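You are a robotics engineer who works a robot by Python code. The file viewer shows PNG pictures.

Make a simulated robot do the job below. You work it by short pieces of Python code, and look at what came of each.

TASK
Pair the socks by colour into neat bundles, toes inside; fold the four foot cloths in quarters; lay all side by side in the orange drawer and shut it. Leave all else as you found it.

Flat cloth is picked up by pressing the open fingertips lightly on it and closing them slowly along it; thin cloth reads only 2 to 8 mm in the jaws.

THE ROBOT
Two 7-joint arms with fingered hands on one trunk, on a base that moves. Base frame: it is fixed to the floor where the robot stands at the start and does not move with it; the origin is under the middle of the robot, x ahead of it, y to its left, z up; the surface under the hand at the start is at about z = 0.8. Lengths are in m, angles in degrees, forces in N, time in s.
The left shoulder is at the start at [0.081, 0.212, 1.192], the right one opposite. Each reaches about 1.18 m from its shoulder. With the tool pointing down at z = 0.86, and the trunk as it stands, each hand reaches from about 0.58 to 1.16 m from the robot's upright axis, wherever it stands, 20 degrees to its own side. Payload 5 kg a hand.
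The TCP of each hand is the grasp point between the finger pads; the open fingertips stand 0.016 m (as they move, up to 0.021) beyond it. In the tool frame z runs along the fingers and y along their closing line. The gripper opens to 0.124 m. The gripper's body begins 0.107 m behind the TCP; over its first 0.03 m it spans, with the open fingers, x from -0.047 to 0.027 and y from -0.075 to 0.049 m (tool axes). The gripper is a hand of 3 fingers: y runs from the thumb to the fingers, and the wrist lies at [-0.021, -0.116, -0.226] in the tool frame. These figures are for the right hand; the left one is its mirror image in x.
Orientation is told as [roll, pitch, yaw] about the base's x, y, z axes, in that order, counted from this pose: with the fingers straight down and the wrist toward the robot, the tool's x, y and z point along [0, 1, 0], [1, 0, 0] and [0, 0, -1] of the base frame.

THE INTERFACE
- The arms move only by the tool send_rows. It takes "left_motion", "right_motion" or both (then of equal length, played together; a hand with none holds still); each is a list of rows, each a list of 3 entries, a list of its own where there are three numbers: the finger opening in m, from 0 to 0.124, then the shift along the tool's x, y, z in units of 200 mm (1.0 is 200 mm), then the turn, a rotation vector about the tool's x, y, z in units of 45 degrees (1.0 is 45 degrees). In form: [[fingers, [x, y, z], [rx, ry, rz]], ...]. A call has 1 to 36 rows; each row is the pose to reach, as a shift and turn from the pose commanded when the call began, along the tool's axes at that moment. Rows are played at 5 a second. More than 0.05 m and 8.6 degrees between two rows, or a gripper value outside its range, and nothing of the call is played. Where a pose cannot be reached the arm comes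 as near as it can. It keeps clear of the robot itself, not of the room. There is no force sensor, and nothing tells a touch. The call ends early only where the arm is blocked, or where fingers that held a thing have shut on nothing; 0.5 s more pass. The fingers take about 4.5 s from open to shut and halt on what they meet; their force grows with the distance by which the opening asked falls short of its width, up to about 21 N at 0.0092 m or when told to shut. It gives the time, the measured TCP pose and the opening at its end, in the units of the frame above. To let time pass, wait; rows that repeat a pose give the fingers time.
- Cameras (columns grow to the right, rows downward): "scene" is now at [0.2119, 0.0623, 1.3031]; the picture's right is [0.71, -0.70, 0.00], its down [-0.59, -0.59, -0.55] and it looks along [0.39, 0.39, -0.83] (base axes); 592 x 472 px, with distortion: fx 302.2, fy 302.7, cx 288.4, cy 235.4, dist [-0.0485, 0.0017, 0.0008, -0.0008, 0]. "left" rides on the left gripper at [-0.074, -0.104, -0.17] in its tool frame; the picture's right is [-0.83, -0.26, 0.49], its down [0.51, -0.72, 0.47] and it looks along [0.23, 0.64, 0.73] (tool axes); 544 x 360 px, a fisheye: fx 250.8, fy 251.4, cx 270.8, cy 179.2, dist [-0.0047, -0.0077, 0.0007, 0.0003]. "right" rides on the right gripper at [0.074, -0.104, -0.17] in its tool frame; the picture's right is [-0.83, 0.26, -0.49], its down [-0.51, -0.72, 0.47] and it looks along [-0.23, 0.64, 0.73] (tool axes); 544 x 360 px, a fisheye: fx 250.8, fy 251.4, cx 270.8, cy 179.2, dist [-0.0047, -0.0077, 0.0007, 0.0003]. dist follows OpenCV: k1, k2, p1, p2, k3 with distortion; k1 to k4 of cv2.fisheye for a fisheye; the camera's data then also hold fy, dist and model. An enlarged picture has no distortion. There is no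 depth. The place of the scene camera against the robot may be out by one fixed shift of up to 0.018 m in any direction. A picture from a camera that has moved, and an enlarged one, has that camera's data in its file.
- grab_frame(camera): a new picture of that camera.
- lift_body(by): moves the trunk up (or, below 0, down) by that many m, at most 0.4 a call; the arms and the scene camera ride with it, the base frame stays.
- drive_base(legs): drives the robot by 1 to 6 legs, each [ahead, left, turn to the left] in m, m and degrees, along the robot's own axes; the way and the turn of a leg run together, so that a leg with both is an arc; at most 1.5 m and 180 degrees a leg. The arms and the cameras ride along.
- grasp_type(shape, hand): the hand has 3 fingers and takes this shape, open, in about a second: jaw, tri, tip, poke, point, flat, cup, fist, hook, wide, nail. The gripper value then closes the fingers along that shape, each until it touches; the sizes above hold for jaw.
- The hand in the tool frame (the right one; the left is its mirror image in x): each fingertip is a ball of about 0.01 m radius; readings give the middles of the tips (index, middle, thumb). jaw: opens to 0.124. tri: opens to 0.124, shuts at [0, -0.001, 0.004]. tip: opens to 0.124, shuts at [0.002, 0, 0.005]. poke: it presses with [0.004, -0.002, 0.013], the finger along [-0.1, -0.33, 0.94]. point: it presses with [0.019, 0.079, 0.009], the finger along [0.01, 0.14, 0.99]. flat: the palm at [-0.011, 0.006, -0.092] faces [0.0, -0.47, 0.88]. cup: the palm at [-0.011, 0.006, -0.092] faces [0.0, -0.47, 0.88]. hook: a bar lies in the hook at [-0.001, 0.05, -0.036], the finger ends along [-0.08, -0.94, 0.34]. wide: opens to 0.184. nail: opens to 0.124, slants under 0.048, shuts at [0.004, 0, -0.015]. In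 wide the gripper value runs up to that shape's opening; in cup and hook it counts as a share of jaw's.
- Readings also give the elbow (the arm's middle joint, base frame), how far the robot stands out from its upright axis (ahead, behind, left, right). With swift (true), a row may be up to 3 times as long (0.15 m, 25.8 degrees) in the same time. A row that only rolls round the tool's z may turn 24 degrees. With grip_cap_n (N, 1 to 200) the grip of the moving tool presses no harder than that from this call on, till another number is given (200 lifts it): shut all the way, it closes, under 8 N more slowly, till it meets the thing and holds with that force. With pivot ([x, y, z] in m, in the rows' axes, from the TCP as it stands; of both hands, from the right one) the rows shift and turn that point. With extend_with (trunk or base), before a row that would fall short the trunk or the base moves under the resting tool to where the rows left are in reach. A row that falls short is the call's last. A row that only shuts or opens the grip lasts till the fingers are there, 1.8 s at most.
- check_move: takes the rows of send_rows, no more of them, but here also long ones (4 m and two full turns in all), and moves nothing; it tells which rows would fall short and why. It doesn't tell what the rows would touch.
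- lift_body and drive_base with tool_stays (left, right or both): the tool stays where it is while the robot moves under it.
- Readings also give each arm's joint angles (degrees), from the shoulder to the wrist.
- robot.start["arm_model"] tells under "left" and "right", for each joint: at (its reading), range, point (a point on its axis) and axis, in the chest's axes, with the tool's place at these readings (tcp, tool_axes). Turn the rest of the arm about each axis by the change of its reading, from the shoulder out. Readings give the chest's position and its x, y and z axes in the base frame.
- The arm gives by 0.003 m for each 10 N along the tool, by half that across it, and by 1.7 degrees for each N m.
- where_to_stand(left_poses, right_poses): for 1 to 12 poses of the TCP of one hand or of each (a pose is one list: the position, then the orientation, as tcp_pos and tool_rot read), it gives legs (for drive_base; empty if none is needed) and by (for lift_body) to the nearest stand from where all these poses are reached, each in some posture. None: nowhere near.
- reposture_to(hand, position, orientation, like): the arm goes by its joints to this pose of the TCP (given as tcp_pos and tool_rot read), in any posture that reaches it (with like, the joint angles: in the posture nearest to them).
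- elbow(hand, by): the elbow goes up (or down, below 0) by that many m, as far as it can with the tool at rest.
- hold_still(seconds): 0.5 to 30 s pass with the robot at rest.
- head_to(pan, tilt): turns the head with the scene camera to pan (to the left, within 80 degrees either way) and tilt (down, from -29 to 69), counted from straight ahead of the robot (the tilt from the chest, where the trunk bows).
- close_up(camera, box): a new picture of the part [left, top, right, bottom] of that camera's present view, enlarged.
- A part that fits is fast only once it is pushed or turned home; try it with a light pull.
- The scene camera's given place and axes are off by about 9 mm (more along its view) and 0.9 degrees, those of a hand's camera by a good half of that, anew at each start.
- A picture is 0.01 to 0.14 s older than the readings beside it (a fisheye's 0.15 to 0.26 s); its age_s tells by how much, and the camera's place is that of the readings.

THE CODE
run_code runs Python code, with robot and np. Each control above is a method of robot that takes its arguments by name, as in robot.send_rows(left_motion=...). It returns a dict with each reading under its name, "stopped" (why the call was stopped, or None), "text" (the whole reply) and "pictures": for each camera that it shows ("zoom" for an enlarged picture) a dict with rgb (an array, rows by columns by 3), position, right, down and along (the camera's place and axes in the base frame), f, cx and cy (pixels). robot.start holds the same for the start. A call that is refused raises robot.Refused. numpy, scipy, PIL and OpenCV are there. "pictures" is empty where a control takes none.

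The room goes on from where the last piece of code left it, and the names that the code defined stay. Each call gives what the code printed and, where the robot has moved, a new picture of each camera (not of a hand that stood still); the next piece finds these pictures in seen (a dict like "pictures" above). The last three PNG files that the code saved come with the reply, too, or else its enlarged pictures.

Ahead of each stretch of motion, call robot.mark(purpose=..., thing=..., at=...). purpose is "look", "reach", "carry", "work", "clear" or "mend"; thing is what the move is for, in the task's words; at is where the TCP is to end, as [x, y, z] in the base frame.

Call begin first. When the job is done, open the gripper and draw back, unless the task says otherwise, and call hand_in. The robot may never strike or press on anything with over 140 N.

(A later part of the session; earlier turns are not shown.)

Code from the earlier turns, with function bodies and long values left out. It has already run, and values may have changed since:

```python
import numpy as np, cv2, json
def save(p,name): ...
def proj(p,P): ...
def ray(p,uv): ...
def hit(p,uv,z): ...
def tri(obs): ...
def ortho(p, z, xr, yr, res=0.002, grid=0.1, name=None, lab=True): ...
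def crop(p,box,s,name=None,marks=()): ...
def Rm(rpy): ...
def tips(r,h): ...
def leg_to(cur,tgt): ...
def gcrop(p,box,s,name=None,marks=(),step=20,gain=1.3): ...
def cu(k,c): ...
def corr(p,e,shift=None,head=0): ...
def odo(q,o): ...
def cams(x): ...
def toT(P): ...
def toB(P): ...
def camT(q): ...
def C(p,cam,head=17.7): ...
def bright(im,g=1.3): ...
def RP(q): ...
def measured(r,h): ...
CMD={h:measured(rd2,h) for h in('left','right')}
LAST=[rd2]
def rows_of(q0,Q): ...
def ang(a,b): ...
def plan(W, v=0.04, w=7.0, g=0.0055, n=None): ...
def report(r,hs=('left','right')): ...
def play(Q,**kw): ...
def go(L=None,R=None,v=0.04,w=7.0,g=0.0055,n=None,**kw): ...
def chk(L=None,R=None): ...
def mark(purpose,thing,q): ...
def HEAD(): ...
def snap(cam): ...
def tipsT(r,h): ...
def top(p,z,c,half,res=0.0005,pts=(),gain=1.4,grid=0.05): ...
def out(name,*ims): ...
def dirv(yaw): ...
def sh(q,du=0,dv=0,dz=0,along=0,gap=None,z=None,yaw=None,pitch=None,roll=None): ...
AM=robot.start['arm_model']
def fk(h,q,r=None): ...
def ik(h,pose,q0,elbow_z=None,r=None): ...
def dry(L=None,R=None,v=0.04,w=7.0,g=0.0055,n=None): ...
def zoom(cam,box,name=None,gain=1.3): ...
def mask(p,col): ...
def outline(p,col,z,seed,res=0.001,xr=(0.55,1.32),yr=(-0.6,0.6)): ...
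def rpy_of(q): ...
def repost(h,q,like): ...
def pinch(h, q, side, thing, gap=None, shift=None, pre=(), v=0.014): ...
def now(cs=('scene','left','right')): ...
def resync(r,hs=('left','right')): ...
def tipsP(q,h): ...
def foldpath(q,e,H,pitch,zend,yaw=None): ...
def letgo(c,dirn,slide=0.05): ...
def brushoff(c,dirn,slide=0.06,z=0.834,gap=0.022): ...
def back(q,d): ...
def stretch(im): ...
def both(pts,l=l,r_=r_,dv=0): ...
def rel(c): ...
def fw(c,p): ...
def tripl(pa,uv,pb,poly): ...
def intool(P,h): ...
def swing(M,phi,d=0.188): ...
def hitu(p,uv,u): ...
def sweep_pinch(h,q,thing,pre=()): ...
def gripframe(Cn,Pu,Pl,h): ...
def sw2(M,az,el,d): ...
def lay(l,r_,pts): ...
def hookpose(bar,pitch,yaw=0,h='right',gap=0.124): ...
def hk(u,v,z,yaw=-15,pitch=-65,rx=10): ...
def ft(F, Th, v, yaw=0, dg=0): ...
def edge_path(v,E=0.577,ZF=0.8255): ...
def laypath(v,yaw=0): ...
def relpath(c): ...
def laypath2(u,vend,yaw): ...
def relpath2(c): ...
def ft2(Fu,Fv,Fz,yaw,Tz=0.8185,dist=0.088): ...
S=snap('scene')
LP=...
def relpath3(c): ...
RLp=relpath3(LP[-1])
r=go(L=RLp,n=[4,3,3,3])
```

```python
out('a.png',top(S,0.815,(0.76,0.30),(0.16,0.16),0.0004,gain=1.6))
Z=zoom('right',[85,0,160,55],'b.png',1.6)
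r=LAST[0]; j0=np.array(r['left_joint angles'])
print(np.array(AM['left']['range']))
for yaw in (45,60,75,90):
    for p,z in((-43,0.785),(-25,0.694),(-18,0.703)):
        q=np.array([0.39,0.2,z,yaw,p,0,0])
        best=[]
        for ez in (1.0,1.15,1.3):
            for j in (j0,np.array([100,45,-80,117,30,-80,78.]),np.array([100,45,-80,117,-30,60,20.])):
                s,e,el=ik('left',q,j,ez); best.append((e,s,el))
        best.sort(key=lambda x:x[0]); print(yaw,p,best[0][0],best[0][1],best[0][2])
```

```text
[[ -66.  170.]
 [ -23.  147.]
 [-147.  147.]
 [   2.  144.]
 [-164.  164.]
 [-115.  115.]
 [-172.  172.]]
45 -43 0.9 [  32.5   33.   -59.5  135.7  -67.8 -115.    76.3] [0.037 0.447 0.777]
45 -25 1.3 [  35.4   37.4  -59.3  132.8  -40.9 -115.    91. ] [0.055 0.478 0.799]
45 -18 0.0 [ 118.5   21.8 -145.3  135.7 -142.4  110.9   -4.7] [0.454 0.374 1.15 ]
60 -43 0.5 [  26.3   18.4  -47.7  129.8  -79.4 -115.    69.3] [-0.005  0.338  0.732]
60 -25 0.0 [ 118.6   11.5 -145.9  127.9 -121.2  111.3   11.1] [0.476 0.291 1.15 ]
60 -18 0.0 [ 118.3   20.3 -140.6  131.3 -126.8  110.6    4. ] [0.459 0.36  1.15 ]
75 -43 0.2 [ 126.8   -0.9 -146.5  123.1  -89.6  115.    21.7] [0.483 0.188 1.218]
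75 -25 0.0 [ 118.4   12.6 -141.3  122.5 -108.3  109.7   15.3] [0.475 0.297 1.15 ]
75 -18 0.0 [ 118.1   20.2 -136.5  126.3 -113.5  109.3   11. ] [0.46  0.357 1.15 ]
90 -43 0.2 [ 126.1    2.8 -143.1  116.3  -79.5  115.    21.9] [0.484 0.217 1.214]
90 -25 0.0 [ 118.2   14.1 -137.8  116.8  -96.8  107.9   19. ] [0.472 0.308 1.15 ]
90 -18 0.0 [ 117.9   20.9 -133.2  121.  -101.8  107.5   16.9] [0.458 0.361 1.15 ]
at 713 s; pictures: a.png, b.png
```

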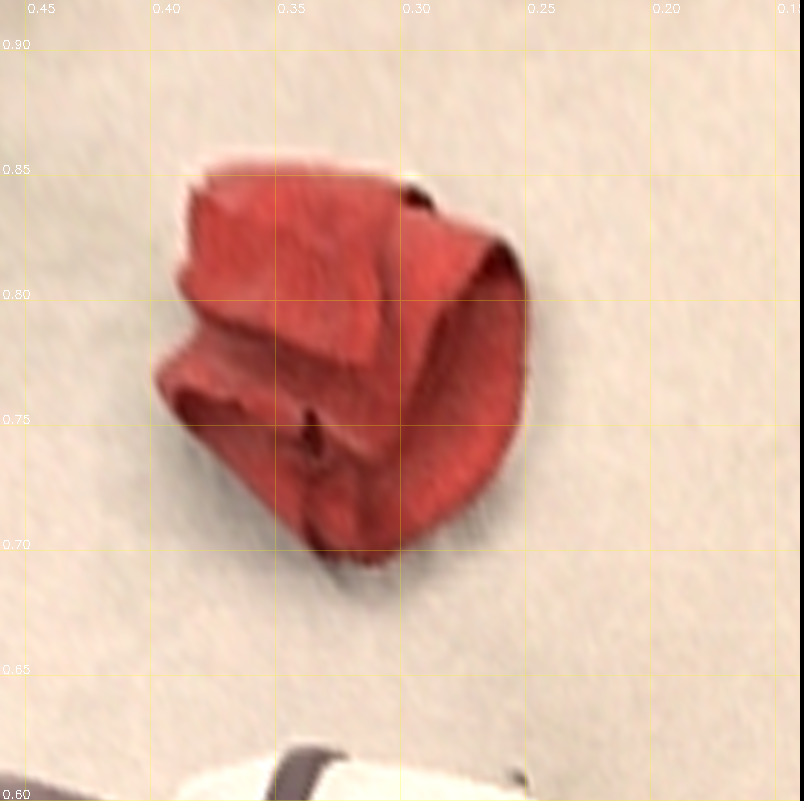

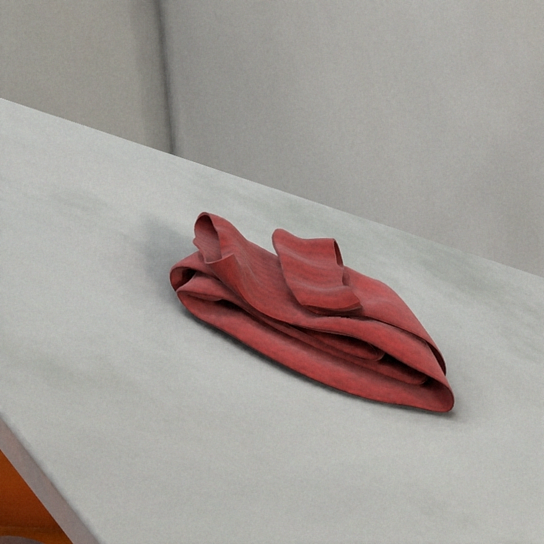

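```python
W=[np.array([0.385,-0.07,0.83,-80,-10,0,0.066]),np.array([0.42,0.12,0.89,-52,-4,0,0.066]),np.array([0.43,0.34,0.92,-35,-4,0,0.066]),np.array([0.42,0.50,0.93,-35,-8,0,0.066])]
Q=plan({'left':W},0.045,7.0,0.0055,None)['left']
for ez in (1.1,1.2,1.3):
    j=j0.copy(); print('ez',ez)
    for q in Q[::2]:
        j,e,el=ik('left',q,j,ez); print(q[:5].round(2),j,e,el)
dry(L=W,v=0.045)
```

```text
ez 1.1
[  0.38  -0.1    0.8  -84.71 -12.88] [ 108.1   39.1 -107.2  129.8   50.9  -29.    19.7] 0.0 [0.384 0.49  1.1  ]
[  0.39  -0.04   0.84 -75.83  -8.51] [105.3  47.9 -96.7 136.2  55.5 -41.4  20.6] 0.0 [0.336 0.545 1.1  ]
[  0.41   0.04   0.87 -63.04  -5.34] [100.5  58.1 -86.6 140.6  56.4 -49.9  24.9] 0.0 [0.269 0.601 1.1  ]
[  0.42   0.12   0.89 -51.82  -4.  ] [ 90.   68.7 -71.9 142.8  59.2 -53.9  24.8] 0.0 [0.184 0.646 1.1  ]
[  0.43   0.2    0.9  -43.09  -4.  ] [ 62.6  77.3 -40.9 143.1  63.7 -54.7  20.6] 0.0 [0.092 0.674 1.1  ]
[  0.43   0.29   0.92 -36.39  -4.  ] [ 168.1   93.5 -147.   140.7   70.2  -46.1   16.8] 0.5 [0.017 0.69  1.167]
[  0.43   0.37   0.92 -35.    -4.26] [ 166.1  105.7 -137.5  135.    81.5  -54.6   -2.1] 0.0 [-0.054  0.678  1.1  ]
[  0.42   0.46   0.93 -35.    -6.5 ] [ 154.   110.7 -123.2  127.7   93.4  -54.2  -19.2] 0.0 [-0.105  0.669  1.1  ]
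ez 1.2
[  0.38  -0.1    0.8  -84.71 -12.88] [ 124.    32.8 -124.7  129.8   29.9  -18.7   48.9] 0.0 [0.421 0.449 1.201]
[  0.39  -0.04   0.84 -75.83  -8.51] [ 123.8   44.  -116.8  136.2   47.4  -30.1   35.9] 0.0 [0.369 0.523 1.2  ]
[  0.41   0.04   0.87 -63.04  -5.34] [ 124.1   55.9 -112.6  140.6   51.5  -38.6   36.6] 0.0 [0.298 0.591 1.2  ]
[  0.42   0.12   0.89 -51.82  -4.  ] [ 125.5   68.4 -110.9  142.9   55.8  -42.4   34.7] 0.0 [0.209 0.646 1.2  ]
[  0.43   0.2    0.9  -43.09  -4.  ] [ 130.7   80.6 -113.7  143.1   61.3  -42.7   28.9] 0.0 [0.112 0.679 1.2  ]
[  0.43   0.29   0.92 -36.39  -4.  ] [ 85.   91.9 -65.6 140.6  69.9 -42.6  18.8] 0.0 [0.023 0.691 1.197]
[  0.43   0.37   0.92 -35.    -4.26] [112.1  99.8 -91.1 135.   84.3 -41.2   0.1] 0.0 [-0.045  0.689  1.2  ]
[  0.42   0.46   0.93 -35.    -6.5 ] [115.7 106.4 -94.1 127.7 100.5 -40.7 -21.4] 0.0 [-0.1   0.68  1.2 ]
ez 1.3
[  0.38  -0.1    0.8  -84.71 -12.88] [ 137.4   21.9 -140.   129.8  -19.4  -16.9  107.2] 0.0 [0.444 0.372 1.3  ]
[  0.39  -0.04   0.84 -75.83  -8.51] [ 139.1   35.6 -133.9  136.2   25.6  -20.6   65.1] 0.0 [0.393 0.472 1.3  ]
[  0.41   0.04   0.87 -63.04  -5.34] [ 142.8   48.3 -133.8  140.6   39.7  -28.1   55.2] 0.0 [0.324 0.554 1.3  ]
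[  0.42   0.12   0.89 -51.82  -4.  ] [ 150.8   60.6 -139.8  142.9   47.2  -31.2   49.4] 0.0 [0.236 0.619 1.3  ]
[  0.43   0.2    0.9  -43.09  -4.  ] [ 160.9   75.  -147.   143.1   57.9  -35.2   36. ] 0.2 [0.129 0.67  1.264]
[  0.43   0.29   0.92 -36.39  -4.  ] [ 23.3 104.1 -10.4 140.6  66.1 -29.3  27.9] 0.0 [0.05  0.677 1.3  ]
[  0.43   0.37   0.92 -35.    -4.26] [ 56.1 105.5 -42.8 135.   87.3 -27.5   1.9] 0.0 [-0.021  0.679  1.3  ]
[  0.42   0.46   0.93 -35.    -6.5 ] [ 73.6 109.4 -61.4 127.7 111.9 -27.3 -28.3] 0.0 [-0.075  0.673  1.3  ]
16 rows: every row is in reach
at 713 s; pictures: scene
```

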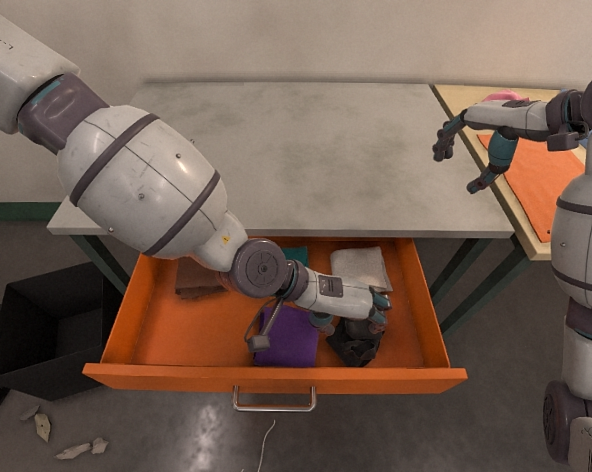

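```python
W=[np.array([0.40,-0.08,0.83,-78,-9,0,0.064]),np.array([0.49,0.10,0.88,-50,-2,0,0.064]),np.array([0.52,0.32,0.90,-34,-4,0,0.064]),np.array([0.49,0.51,0.90,-35,-12,0,0.064])]
if dry(L=W,v=0.045):
    mark('clear','black sock bundle',W[-1])
    r=go(L=W,v=0.045); print(r['left_joint angles'],toT(r['left_elbow']).round(3))
S=snap('scene')
Z1=zoom('scene',[310,290,410,375],'a.png',2.2)
Z2=zoom('scene',[100,220,460,380],'b.png',1.4)
Z3=zoom('right',[0,180,160,340],'c.png',2.0)
```

```text
16 rows: every row is in reach
left t=717.2 pos [0.4917 0.5085 0.8995] ypr [-34.9 -11.9   0.1] gap 0.0610 err mm [ 1.7 -1.5 -0.5] tip bottoms [0.8934 0.8931 0.877 ]
[144.6, 103.2, -122.4, 114.9, 106.7, -40.4, -34.5] [-0.063  0.684  1.145]
at 717 s; pictures: scene, left, a.png, b.png, c.png
```

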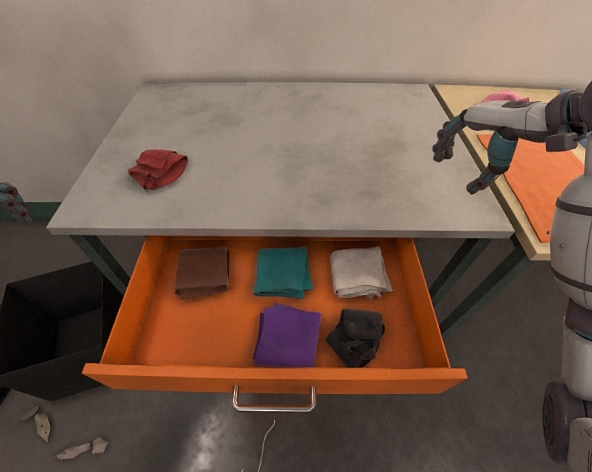

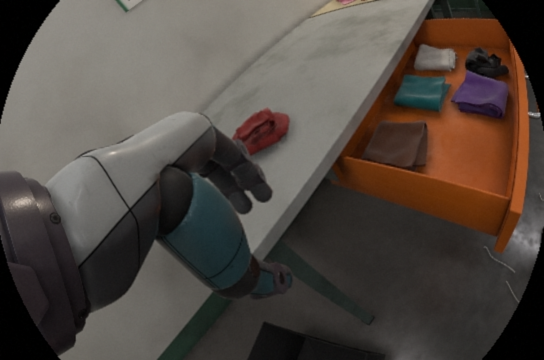

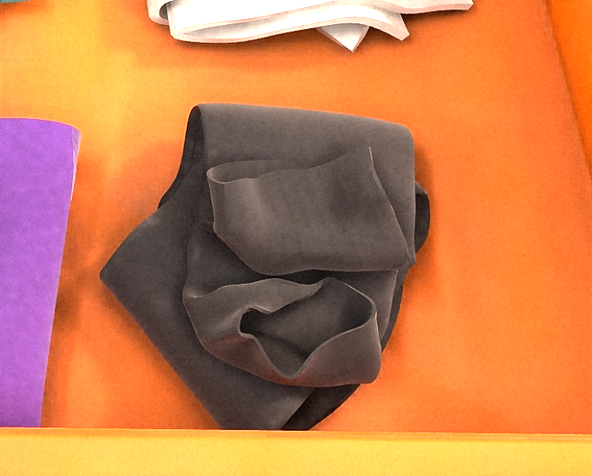

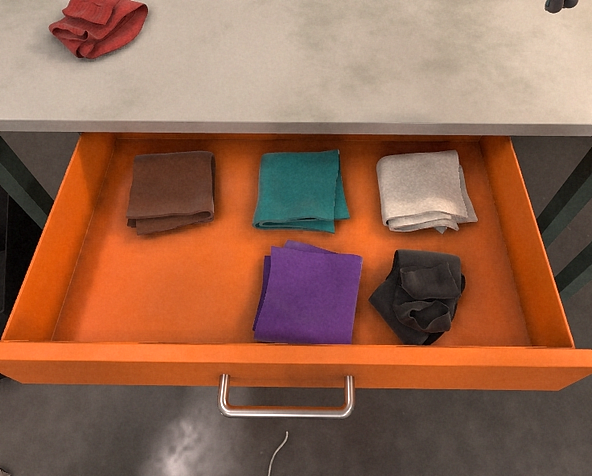

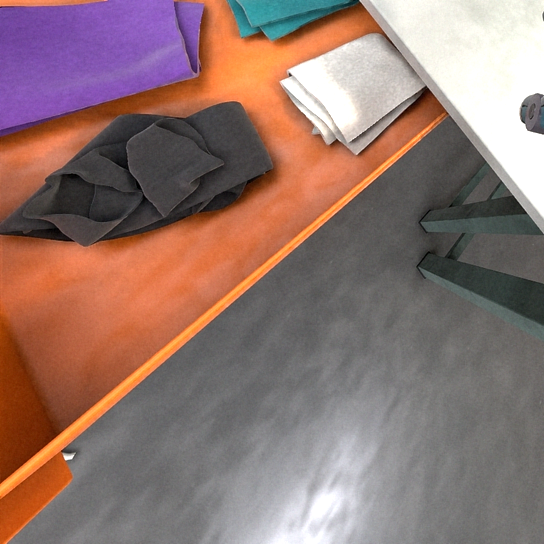

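```python
Za=zoom('scene',[118,135,198,200],None); Zb=zoom('left',[222,95,302,165],None); Zc=zoom('right',[85,0,160,55],None)
out('a.png',bright(Za['rgb'],1.7),bright(Zb['rgb'],2.0),bright(Zc['rgb'],1.6))
out('b.png',*[top(p,0.825,(0.77,0.32),(0.11,0.11),0.0004,gain=g) for p,g in((Za,1.6),(Zb,2.0),(Zc,1.6))])
Z=zoom('left',[440,30,520,110],'c.png',2.4)
print(Za['position'],Zb['position'],Zc['position'])
```

```text
[ 0.1629 -0.0135  1.3099] [0.3362 0.5242 1.0469] [ 0.4577 -0.3121  1.1092]
at 717 s; pictures: a.png, b.png, c.png
```

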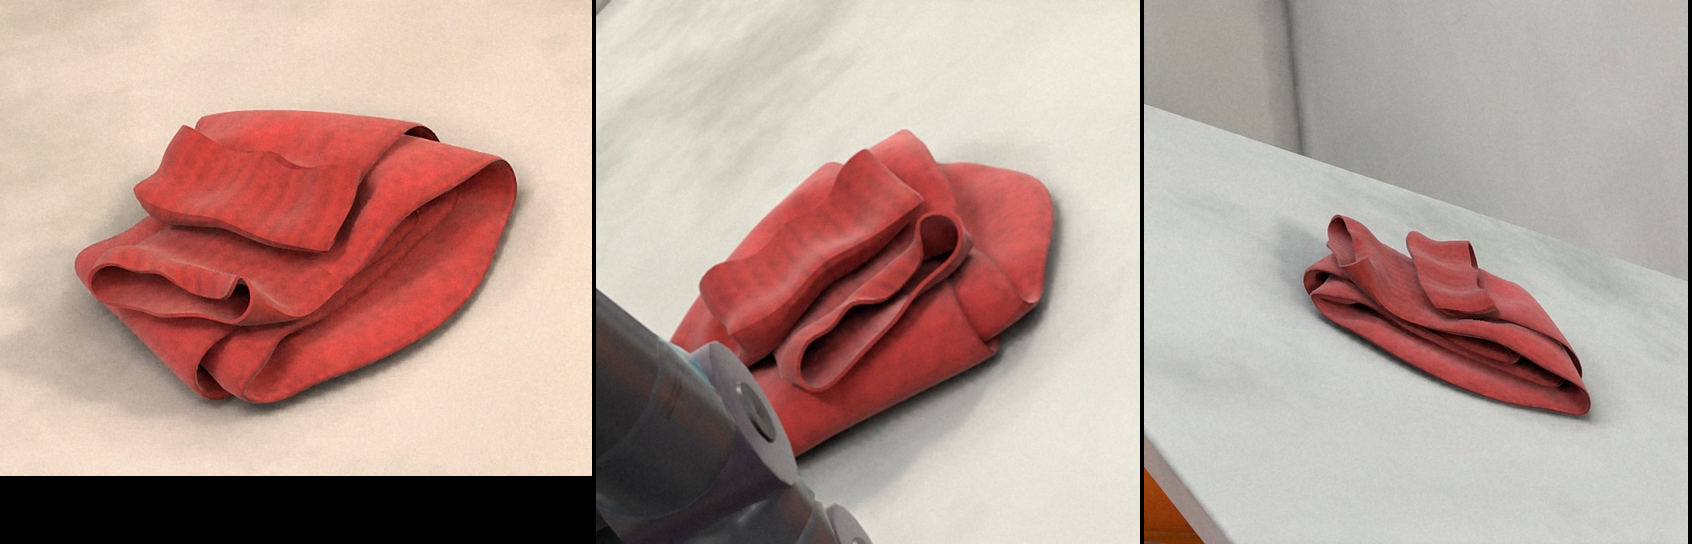

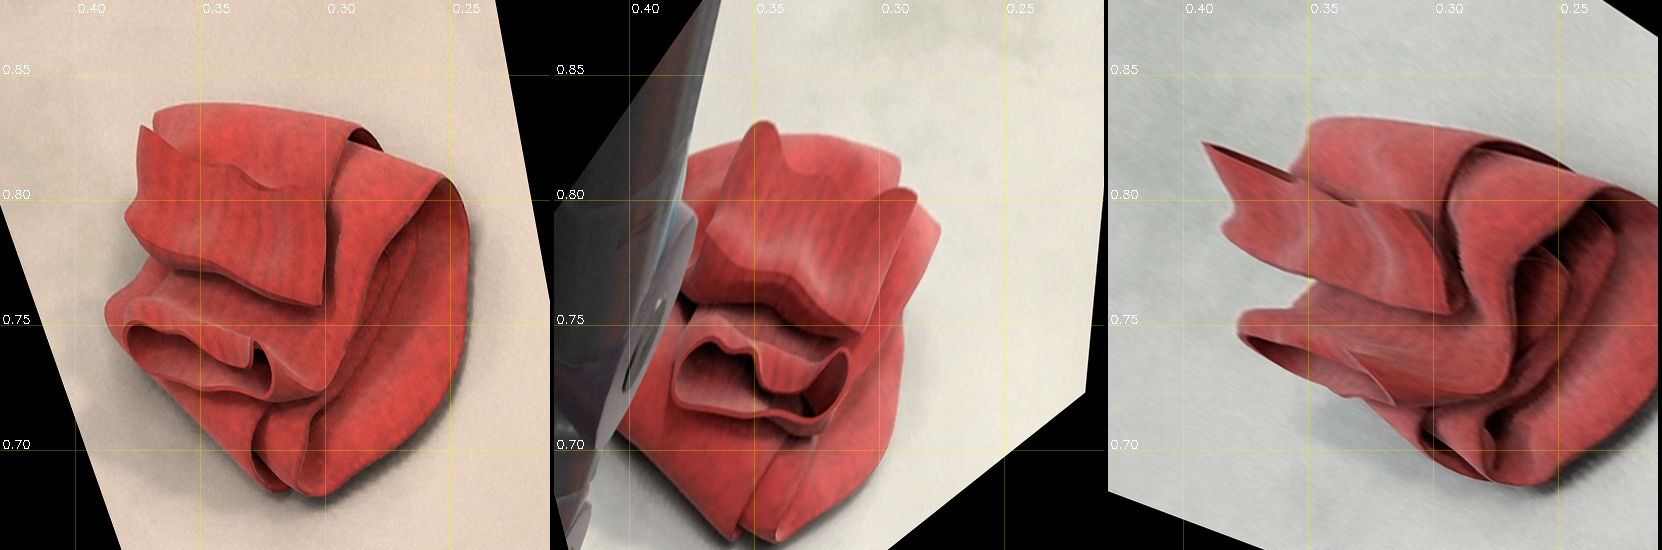

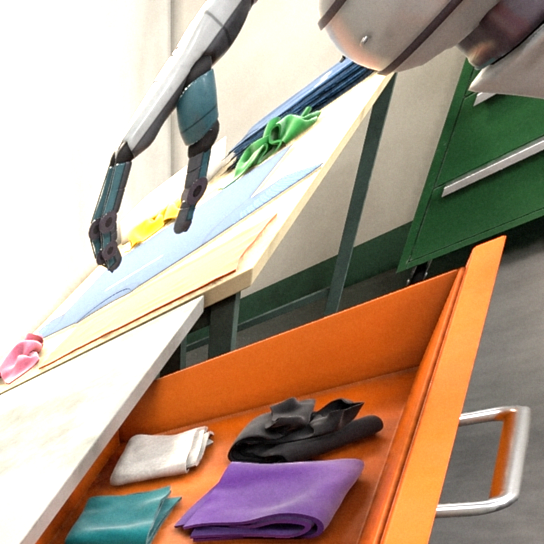

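```python
r=LAST[0]; jr=np.array(r['right_joint angles']); print(jr)
qp=ft2(0.775,0.33,0.8315,0,Tz=0.8185,dist=0.115); print(qp.round(3))
qa=sh(qp,dz=0.085,dv=-0.02,du=-0.005); 
for ez in (1.05,1.12,1.2):
    jt,e,el=ik('right',qa,np.array([100,10,-80,70,30,-80,78.]),ez); print(ez,jt,e,el)
jt,e,el=ik('right',qa,np.array([100,10,-80,70,30,-80,78.]),1.1)
for t in np.linspace(0,1,11):
    p,Rr,pts=fk('right',jr+t*(jt-jr)); print(round(t,1),'tcp',p.round(2),'toolz',Rr[:,2].round(2),'elbow',pts[3].round(2),'wrist',pts[5].round(2))
```

```text
[  51.4   29.5   10.3  121.9 -131.2   98.5  172.7]
[ 0.717  0.33   0.829  0.    -7.44   0.     0.094]
1.05 [101.6  -4.8 -75.8  79.2  24.6 -91.   75. ] 0.0 [ 0.459 -0.134  1.05 ]
1.12 [111.2  -3.4 -87.7  79.2  36.3 -85.7  84. ] 0.0 [ 0.477 -0.145  1.12 ]
1.2 [ 121.8   -4.2 -100.8   79.2   48.2  -78.    92.6] 0.0 [ 0.482 -0.139  1.2  ]
0.0 tcp [ 0.6  -0.33  0.95] toolz [ 0.13  0.06 -0.99] elbow [ 0.19 -0.45  0.82] wrist [ 0.48 -0.41  1.16]
0.1 tcp [ 0.65 -0.18  1.01] toolz [ 0.3   0.37 -0.88] elbow [ 0.23 -0.42  0.83] wrist [ 0.53 -0.35  1.15]
0.2 tcp [ 0.66 -0.05  1.1 ] toolz [ 0.33  0.69 -0.65] elbow [ 0.28 -0.39  0.84] wrist [ 0.57 -0.28  1.15]
0.3 tcp [0.66 0.05 1.19] toolz [ 0.27  0.9  -0.35] elbow [ 0.32 -0.36  0.86] wrist [ 0.6  -0.2   1.16]
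0.4 tcp [0.67 0.12 1.26] toolz [ 0.22  0.97 -0.08] elbow [ 0.35 -0.33  0.88] wrist [ 0.62 -0.11  1.16]
0.5 tcp [0.7  0.18 1.3 ] toolz [0.25 0.97 0.07] elbow [ 0.39 -0.3   0.91] wrist [ 0.62 -0.03  1.17]
0.6 tcp [0.74 0.25 1.29] toolz [0.35 0.94 0.03] elbow [ 0.41 -0.26  0.94] wrist [0.62 0.06 1.17]
0.7 tcp [0.77 0.32 1.22] toolz [ 0.43  0.88 -0.18] elbow [ 0.44 -0.23  0.98] wrist [0.61 0.13 1.17]
0.8 tcp [0.78 0.36 1.12] toolz [ 0.43  0.74 -0.52] elbow [ 0.45 -0.2   1.02] wrist [0.59 0.2  1.16]
0.9 tcp [0.76 0.36 1.  ] toolz [ 0.32  0.44 -0.84] elbow [ 0.47 -0.17  1.06] wrist [0.58 0.25 1.14]
1.0 tcp [0.71 0.31 0.91] toolz [ 0.13  0.   -0.99] elbow [ 0.47 -0.14  1.1 ] wrist [0.57 0.29 1.12]
at 717 s; pictures: none, as the robot has not moved
```

```python
def clr(p):
    # distance of a point from the drawer box
    lo=np.array([0.283,-0.325,0.64]); hi=np.array([0.66,0.34,0.77]); return np.linalg.norm(p-np.clip(p,lo,hi))
print('now',clr(fk('right',jr)[2][3]).round(3))
for ez in (1.1,1.2):
    jt,e,el=ik('right',qa,np.array([100,10,-80,70,30,-80,78.]),ez)
    print(ez,min(clr(fk('right',jr+t*(jt-jr))[2][3]) for t in np.linspace(0,1,41)).round(3))
for q in ([0.66,-0.28,1.03,15,-20,0,0],[0.68,-0.25,1.05,5,-20,0,0],[0.70,-0.25,1.05,0,-10,0,0],[0.70,-0.25,1.05,15,-35,0,0],[0.70,-0.2,1.05,15,-25,20,0],[0.70,-0.2,1.05,15,-25,-20,0]):
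    q=np.array(q,float)
    for ez in (0.8,1.0):
        s,e,el=ik('right',q,jr,ez); print(q[:6],s,e,el,clr(el).round(3), min(clr(fk('right',s+t*(jt-s))[2][3]) for t in np.linspace(0,1,41)).round(3))
```

```text
now 0.165
1.1 0.093
1.2 0.103
[  0.66  -0.28   1.03  15.   -20.     0.  ] [  61.9    9.    13.7  123.9 -153.6  102.2  168.2] 0.0 [ 0.285 -0.293  0.811] 0.041 0.041
[  0.66  -0.28   1.03  15.   -20.     0.  ] [  61.2   12.9   11.4  123.8 -150.9  100.4  172. ] 0.5 [ 0.277 -0.324  0.813] 0.043 0.044
[  0.68  -0.25   1.05   5.   -20.     0.  ] [  64.8    4.9   10.   123.7 -164.   102.2  172. ] 11.8 [ 0.307 -0.257  0.822] 0.052 0.052
[  0.68  -0.25   1.05   5.   -20.     0.  ] [  65.     4.9   10.   123.6 -164.   102.4  172. ] 11.9 [ 0.308 -0.257  0.823] 0.053 0.053
[  0.7   -0.25   1.05   0.   -10.     0.  ] [  70.6    5.8    9.1  115.9 -164.   109.3  172. ] 31.2 [ 0.343 -0.264  0.855] 0.085 0.085
[  0.7   -0.25   1.05   0.   -10.     0.  ] [  70.8    5.8    9.1  115.7 -164.   109.4  172. ] 31.2 [ 0.344 -0.264  0.856] 0.086 0.086
[  0.7   -0.25   1.05  15.   -35.     0.  ] [  57.4   11.5    9.4  124.2 -151.    81.4  172. ] 0.0 [ 0.253 -0.312  0.794] 0.038 0.035
[  0.7   -0.25   1.05  15.   -35.     0.  ] [  57.5   11.6    9.4  124.1 -150.9   81.5  172. ] 0.6 [ 0.254 -0.312  0.795] 0.038 0.036
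[  0.7   -0.2    1.05  15.   -25.    20.  ] [  66.    -0.1   17.6  116.2 -144.7   99.2  172. ] 0.1 [ 0.315 -0.22   0.826] 0.056 0.056
[  0.7   -0.2    1.05  15.   -25.    20.  ] [  76.4  -20.5   36.   116.1 -164.   110.   149.1] 0.5 [ 0.355 -0.062  0.9  ] 0.13 0.129
[  0.7   -0.2    1.05  15.   -25.   -20.  ] [  63.4   15.1   -5.3  124.5 -164.    91.   172. ] 27.9 [ 0.291 -0.331  0.826] 0.056 0.056
[  0.7   -0.2    1.05  15.   -25.   -20.  ] [  63.5   15.1   -5.4  124.4 -164.    91.2  172. ] 27.9 [ 0.292 -0.332  0.827] 0.057 0.057
at 717 s; pictures: none, as the robot has not moved
```

```python
def segd(p,a,b):
    t=np.clip((p-a)@(b-a)/((b-a)@(b-a)),0,1); return np.linalg.norm(p-a-t*(b-a))
p0=CMD['right'][:3]
for q in ([0.66,-0.1,1.0,10,-10,0,0],[0.68,0.05,1.0,10,-10,0,0],[0.70,0.18,0.98,5,-10,0,0],[0.70,0.18,1.02,15,-20,10,0],[0.68,0.1,1.05,30,-25,10,0]):
    q=np.array(q,float)
    for ez in (1.12,1.22):
        s,e,el=ik('right',q,np.array([100,20,-80,100,30,-80,78.]),ez)
        F=[fk('right',jr+t*(s-jr)) for t in np.linspace(0,1,41)]
        print(q[:6],s,e,el,'clr',min(clr(f[2][3]) for f in F).round(3),'dev',max(segd(f[0],p0,q[:3]) for f in F).round(2))
```

```text
[  0.66  -0.1    1.    10.   -10.     0.  ] [105.8  49.  -71.8 122.2  44.4 -77.9  62.1] 0.0 [ 0.343 -0.548  1.12 ] clr 0.164 dev 0.37
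[  0.66  -0.1    1.    10.   -10.     0.  ] [125.3  50.5 -94.8 122.2  48.  -68.1  71.9] 0.0 [ 0.342 -0.556  1.22 ] clr 0.163 dev 0.4
[  0.68   0.05   1.    10.   -10.     0.  ] [109.3  30.4 -76.2 113.3  40.1 -84.5  69.2] 0.0 [ 0.434 -0.421  1.12 ] clr 0.149 dev 0.37
[  0.68   0.05   1.    10.   -10.     0.  ] [124.1  31.6 -93.4 113.3  46.3 -75.1  79.3] 0.0 [ 0.435 -0.429  1.22 ] clr 0.15 dev 0.39
[  0.7    0.18   0.98   5.   -10.     0.  ] [110.6  13.6 -80.4  99.7  35.6 -88.8  76.9] 0.0 [ 0.476 -0.287  1.12 ] clr 0.124 dev 0.38
[  0.7    0.18   0.98   5.   -10.     0.  ] [123.9  14.1 -95.5  99.7  45.4 -79.7  87.5] 0.0 [ 0.481 -0.291  1.22 ] clr 0.13 dev 0.4
[  0.7    0.18   1.02  15.   -20.    10.  ] [110.2  22.1 -79.5 107.5  31.9 -70.5  76.1] 0.0 [ 0.46  -0.357  1.12 ] clr 0.137 dev 0.34
[  0.7    0.18   1.02  15.   -20.    10.  ] [124.   22.7 -95.2 107.5  36.1 -62.7  88.6] 0.0 [ 0.464 -0.361  1.22 ] clr 0.141 dev 0.36
[  0.68   0.1    1.05  30.   -25.    10.  ] [108.5  36.6 -75.4 115.1  41.  -53.1  59.7] 0.0 [ 0.408 -0.466  1.12 ] clr 0.156 dev 0.3
[  0.68   0.1    1.05  30.   -25.    10.  ] [124.4  37.7 -94.2 115.1  39.4 -44.2  73.6] 0.0 [ 0.41  -0.474  1.22 ] clr 0.156 dev 0.31
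at 717 s; pictures: none, as the robot has not moved
```

```python
qm=np.array([0.69,0.08,0.98,8,-10,0,0.066])
s,e,el=ik('right',qm,np.array([100,20,-80,100,30,-80,78.]),1.15); print(s,el)
mark('reach','red sock bundle',qp)
try:
    r=repost('right',qm,s); print(toT(r['right_elbow']).round(3)); print(r['text'][:400])
except robot.Refused as ex: print('refused',ex)
```

```text
[114.1  27.  -84.4 109.8  40.3 -82.   76.2] [ 0.45  -0.395  1.15 ]
right t=724.1 pos [0.6902 0.0796 0.9807] ypr [  7.9 -10.    0.2] gap 0.0646 err mm [ 0.2 -0.4  0.7] tip bottoms [0.973  0.9732 0.9592]
[110.8, 26.8, -80.5, 109.8, 38.6, -83.9, 73.8]
[ 0.447 -0.393  1.127]
time: 724.1
left_tcp_pos: [0.2304, 0.8708, 0.8996]
left_tool_rot: [0.1, -12.1, -17.2]
left_finger_gap: 0.061
left_shape: jaw
left_fingertips: [[-0.0087, 0.0408, 0.0046], [0.0159, 0.0405, 0.0049], [0.0, -0.0432, 0.0037]]
left_joint angles: [144.6, 103.2, -122.5, 114.9, 106.9, -40.3, -34.7]
left_elbow: [-0.3511, 0.8691, 1.1438]
right_tcp_pos: [0.5508, 0.5224, 0.9807]
right_tool_rot: [0.2, -10.0, 25.
at 724 s; pictures: scene, right
```

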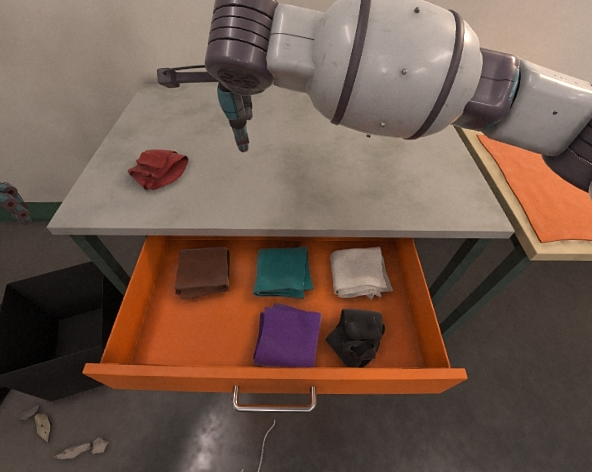

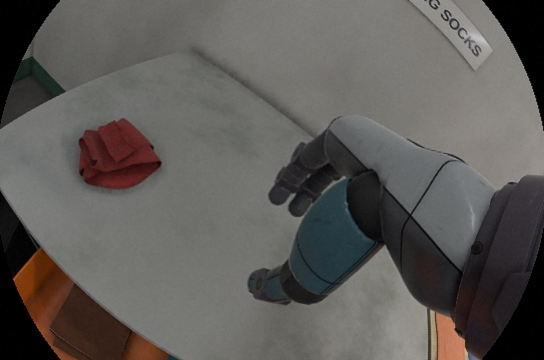

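```python
Zc=zoom('right',[65,100,175,205],None)
qp=ft2(0.773,0.328,0.8315,0,Tz=0.8185,dist=0.113)
out('a.png',bright(Zc['rgb'],1.7),top(Zc,0.838,(0.77,0.32),(0.11,0.11),0.0004,gain=1.7,pts=tipsP(qp,'right')),top(Za,0.838,(0.77,0.32),(0.11,0.11),0.0004,gain=1.6,pts=tipsP(qp,'right')))
E=0.579; ZF=0.8305; vg=0.225
AP=[sh(qp,dz=0.085,dv=-0.06,du=-0.01),sh(qp,dz=0.035),qp]
SL=[ft2(0.735,0.275,ZF,0,dist=0.113),ft2(0.70,0.235,ZF,0,dist=0.113)]
EP=[ft((E+0.098,ZF),(E-0.015,0.817),vg),ft((E+0.085,ZF),(E-0.016,0.793),vg),ft((E+0.045,ZF),(E-0.015,0.789),vg),ft((E+0.015,ZF),(E-0.017,0.79),vg),ft((E+0.005,ZF+0.001),(E-0.018,0.801),vg)]
for q in AP+SL+EP: print(q.round(3))
dry(R=AP+SL+EP)
```

```text
[ 0.706  0.268  0.914  0.    -7.57   0.     0.092]
[ 0.716  0.328  0.864  0.    -7.57   0.     0.092]
[ 0.716  0.328  0.829  0.    -7.57   0.     0.092]
[ 0.678  0.275  0.829  0.    -7.07   0.     0.092]
[ 0.643  0.235  0.829  0.    -7.07   0.     0.092]
[ 0.62   0.225  0.828  0.    -7.82   0.     0.092]
[  0.612   0.225   0.816   0.    -21.433   0.      0.086]
[  0.592   0.225   0.813   0.    -36.241   0.      0.051]
[  0.575   0.225   0.813   0.    -53.906   0.      0.03 ]
[  0.569   0.225   0.819   0.    -55.977   0.      0.016]
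27 rows: every row is in reach
at 724 s; pictures: scene, a.png
```

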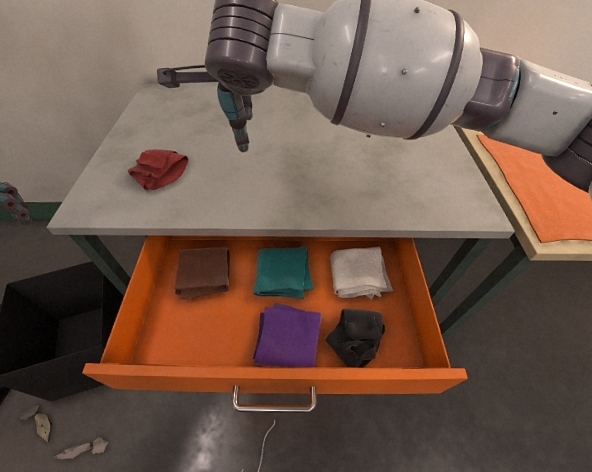

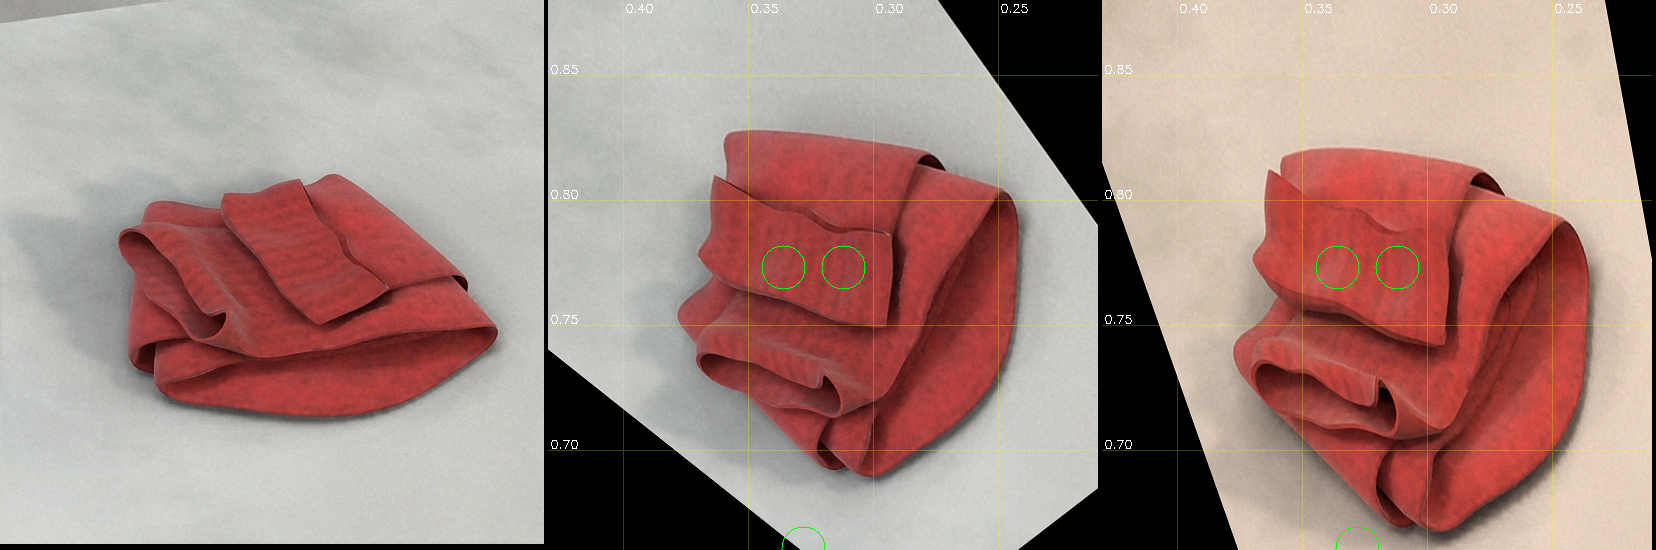

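```python
mark('reach','red sock bundle',qp)
r=go(R=AP,n=[5,3,4]); print(r['right_joint angles'],toT(r['right_elbow']).round(3))
Zb=zoom('left',[215,80,325,185],None); Zc=zoom('right',[170,120,370,320],None)
out('a.png',bright(Zb['rgb'],2.0),bright(Zc['rgb'],1.7))
```

```text
right t=727.0 pos [0.7164 0.3279 0.8299] ypr [ 0.1 -7.7 -0. ] gap 0.0907 err mm [-0.1 -0.1  0.9] tip bottoms [0.8226 0.8221 0.8081]
[104.0, -6.1, -88.9, 73.2, 29.2, -81.4, 84.1] [ 0.461 -0.121  1.063]
at 727 s; pictures: scene, right, a.png
```

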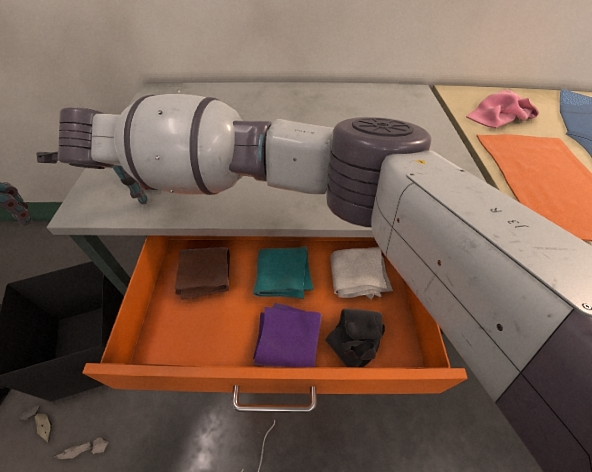

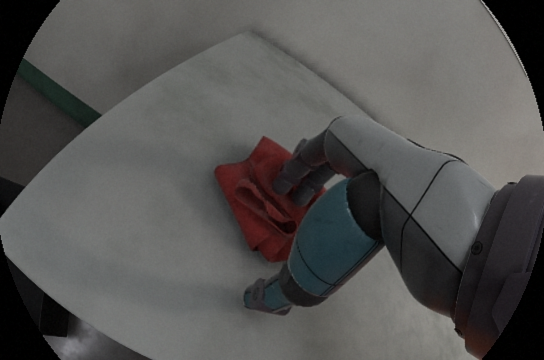

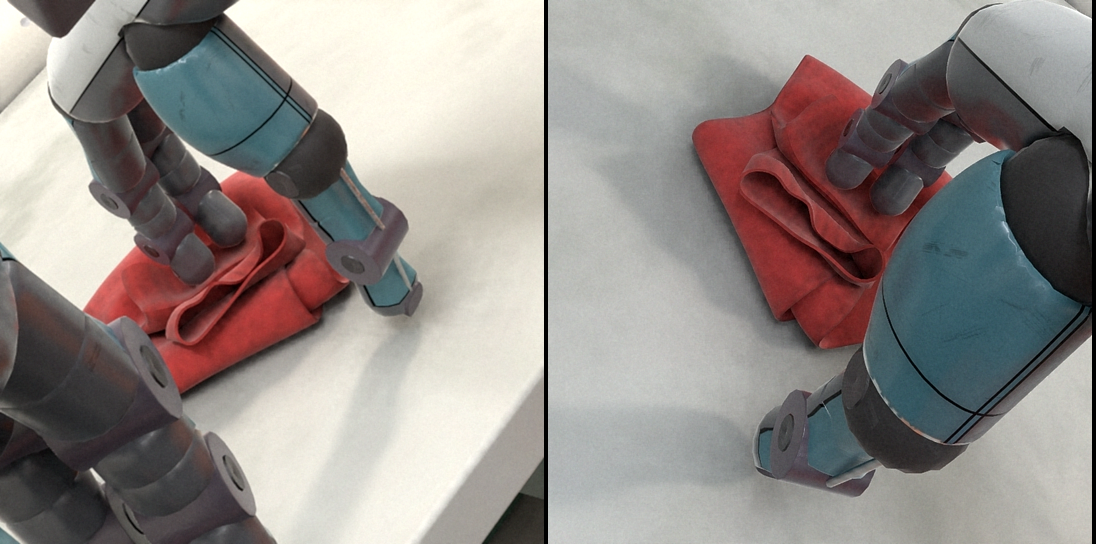

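```python
mark('carry','red sock bundle',EP[-1])
SL=[ft2(0.738,0.277,ZF,0,dist=0.113),ft2(0.70,0.232,ZF,0,dist=0.113)]
r=go(R=SL+[EP[0]],n=[4,4,2]); print(r['right_joint angles'],toT(r['right_elbow']).round(3))
Zb=zoom('left',[250,70,380,200],None); Zc=zoom('right',[170,120,370,320],None)
out('a.png',bright(Zb['rgb'],2.0),bright(Zc['rgb'],1.7),top(Zc,0.812,(0.66,0.23),(0.11,0.11),0.0004,gain=1.7,pts=tipsP(CMD['right'],'right')))
```

```text
right t=729.4 pos [0.6203 0.2243 0.8285] ypr [ 0.  -7.8  0.3] gap 0.0910 err mm [-0.2 -0.7  0.7] tip bottoms [0.8215 0.8207 0.8074]
[102.3, 8.2, -90.8, 100.5, 27.1, -91.7, 92.2] [ 0.463 -0.241  1.048]
at 730 s; pictures: scene, right, a.png
```

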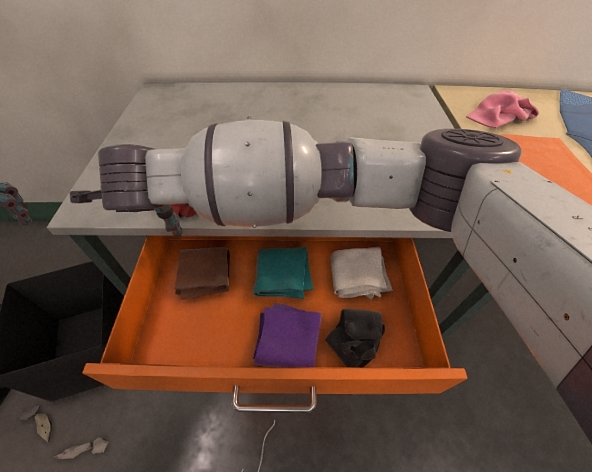

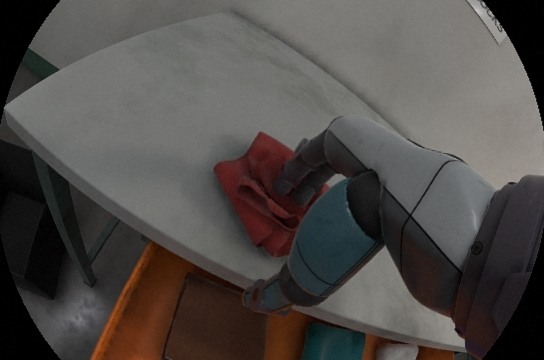

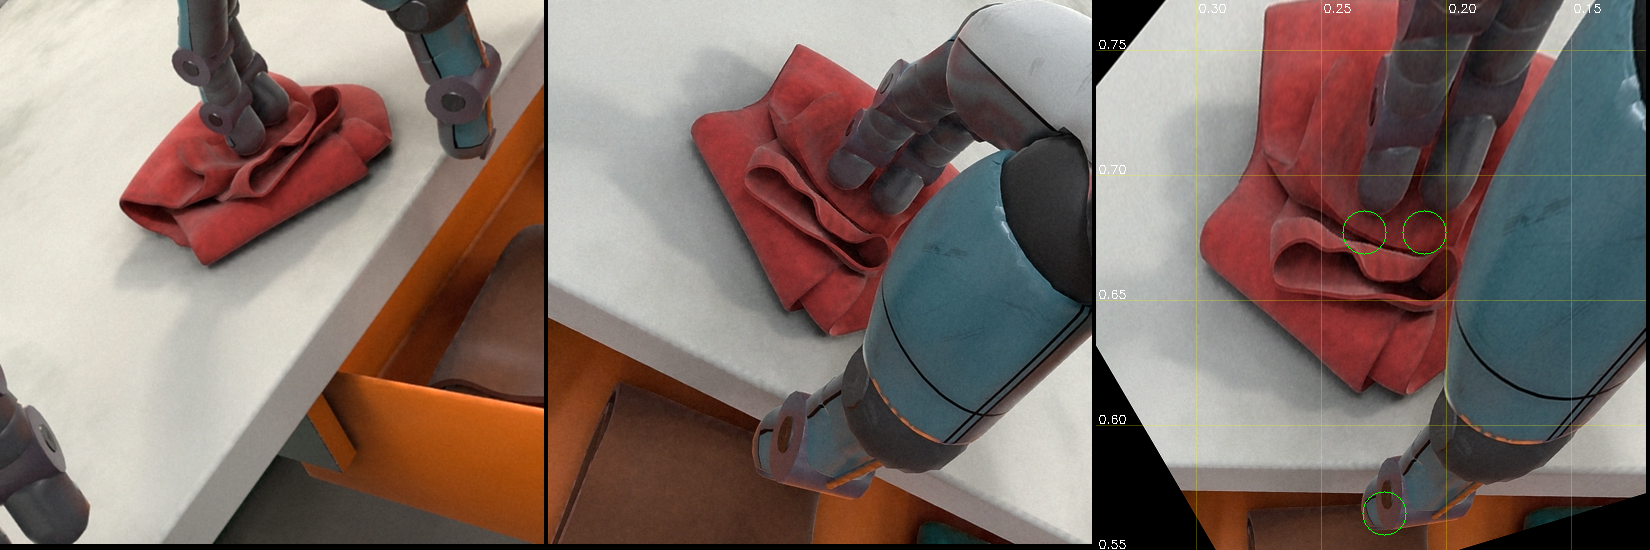

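```python
r=go(R=EP[1:3],n=[4,5]); print(r['right_joint angles'],toT(r['right_elbow']).round(3))
Zb=zoom('left',[270,70,400,200],None); Zc=zoom('right',[170,120,370,320],None)
out('a.png',bright(Zb['rgb'],2.0),bright(Zc['rgb'],1.7))
```

```text
right t=732.0 pos [0.5917 0.2246 0.8134] ypr [  0.  -36.1   0.4] gap 0.0559 err mm [-0.3 -0.4  0.1] tip bottoms [0.8213 0.8206 0.7765]
[100.8, 5.6, -106.4, 106.4, -4.2, -101.9, 105.9] [ 0.456 -0.221  1.026]
at 733 s; pictures: scene, right, a.png
```

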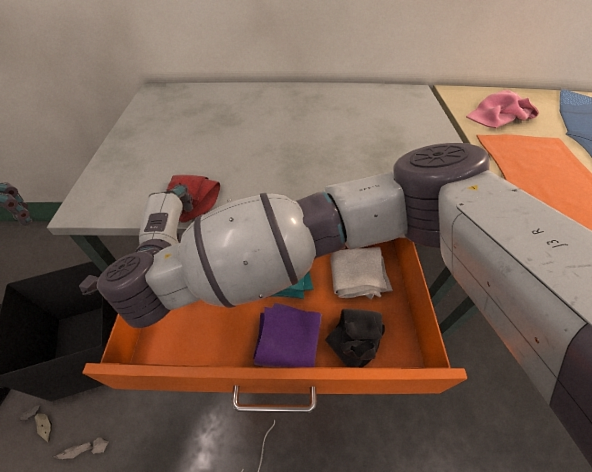

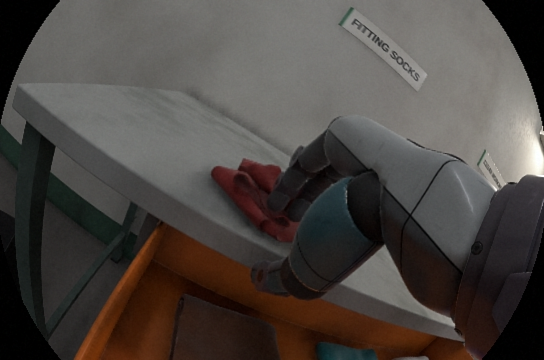

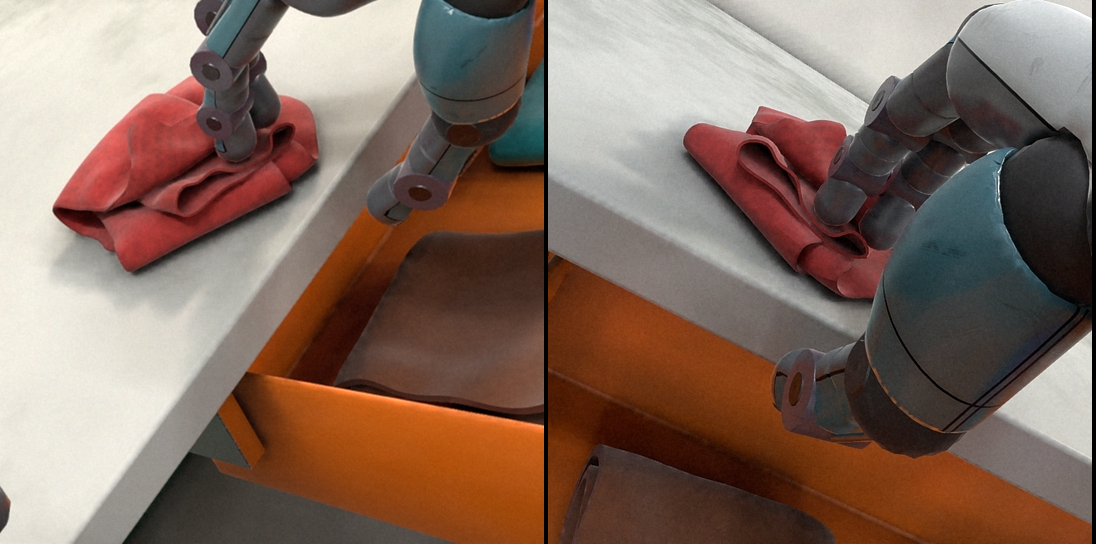

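```python
Za=zoom('scene',[155,160,235,225],None); Zb=zoom('left',[275,80,355,150],None); Zc=zoom('right',[195,140,315,260],None)
out('a.png',bright(Za['rgb'],1.7),bright(Zb['rgb'],2.0),bright(Zc['rgb'],1.9))
tp=[np.r_[t,0.009] for t in tipsT(LAST[0],'right')]; print(np.round(tp,3))
out('b.png',*[top(p,z,(0.66,0.22),(0.11,0.11),0.0004,gain=g,pts=tp) for p,g,z in((Za,1.6,0.815),(Zb,2.0,0.81),(Zb,2.0,0.825))])
```

```text
[[0.625 0.232 0.831 0.009]
 [0.625 0.21  0.831 0.009]
 [0.562 0.225 0.786 0.009]]
at 733 s; pictures: a.png, b.png
```

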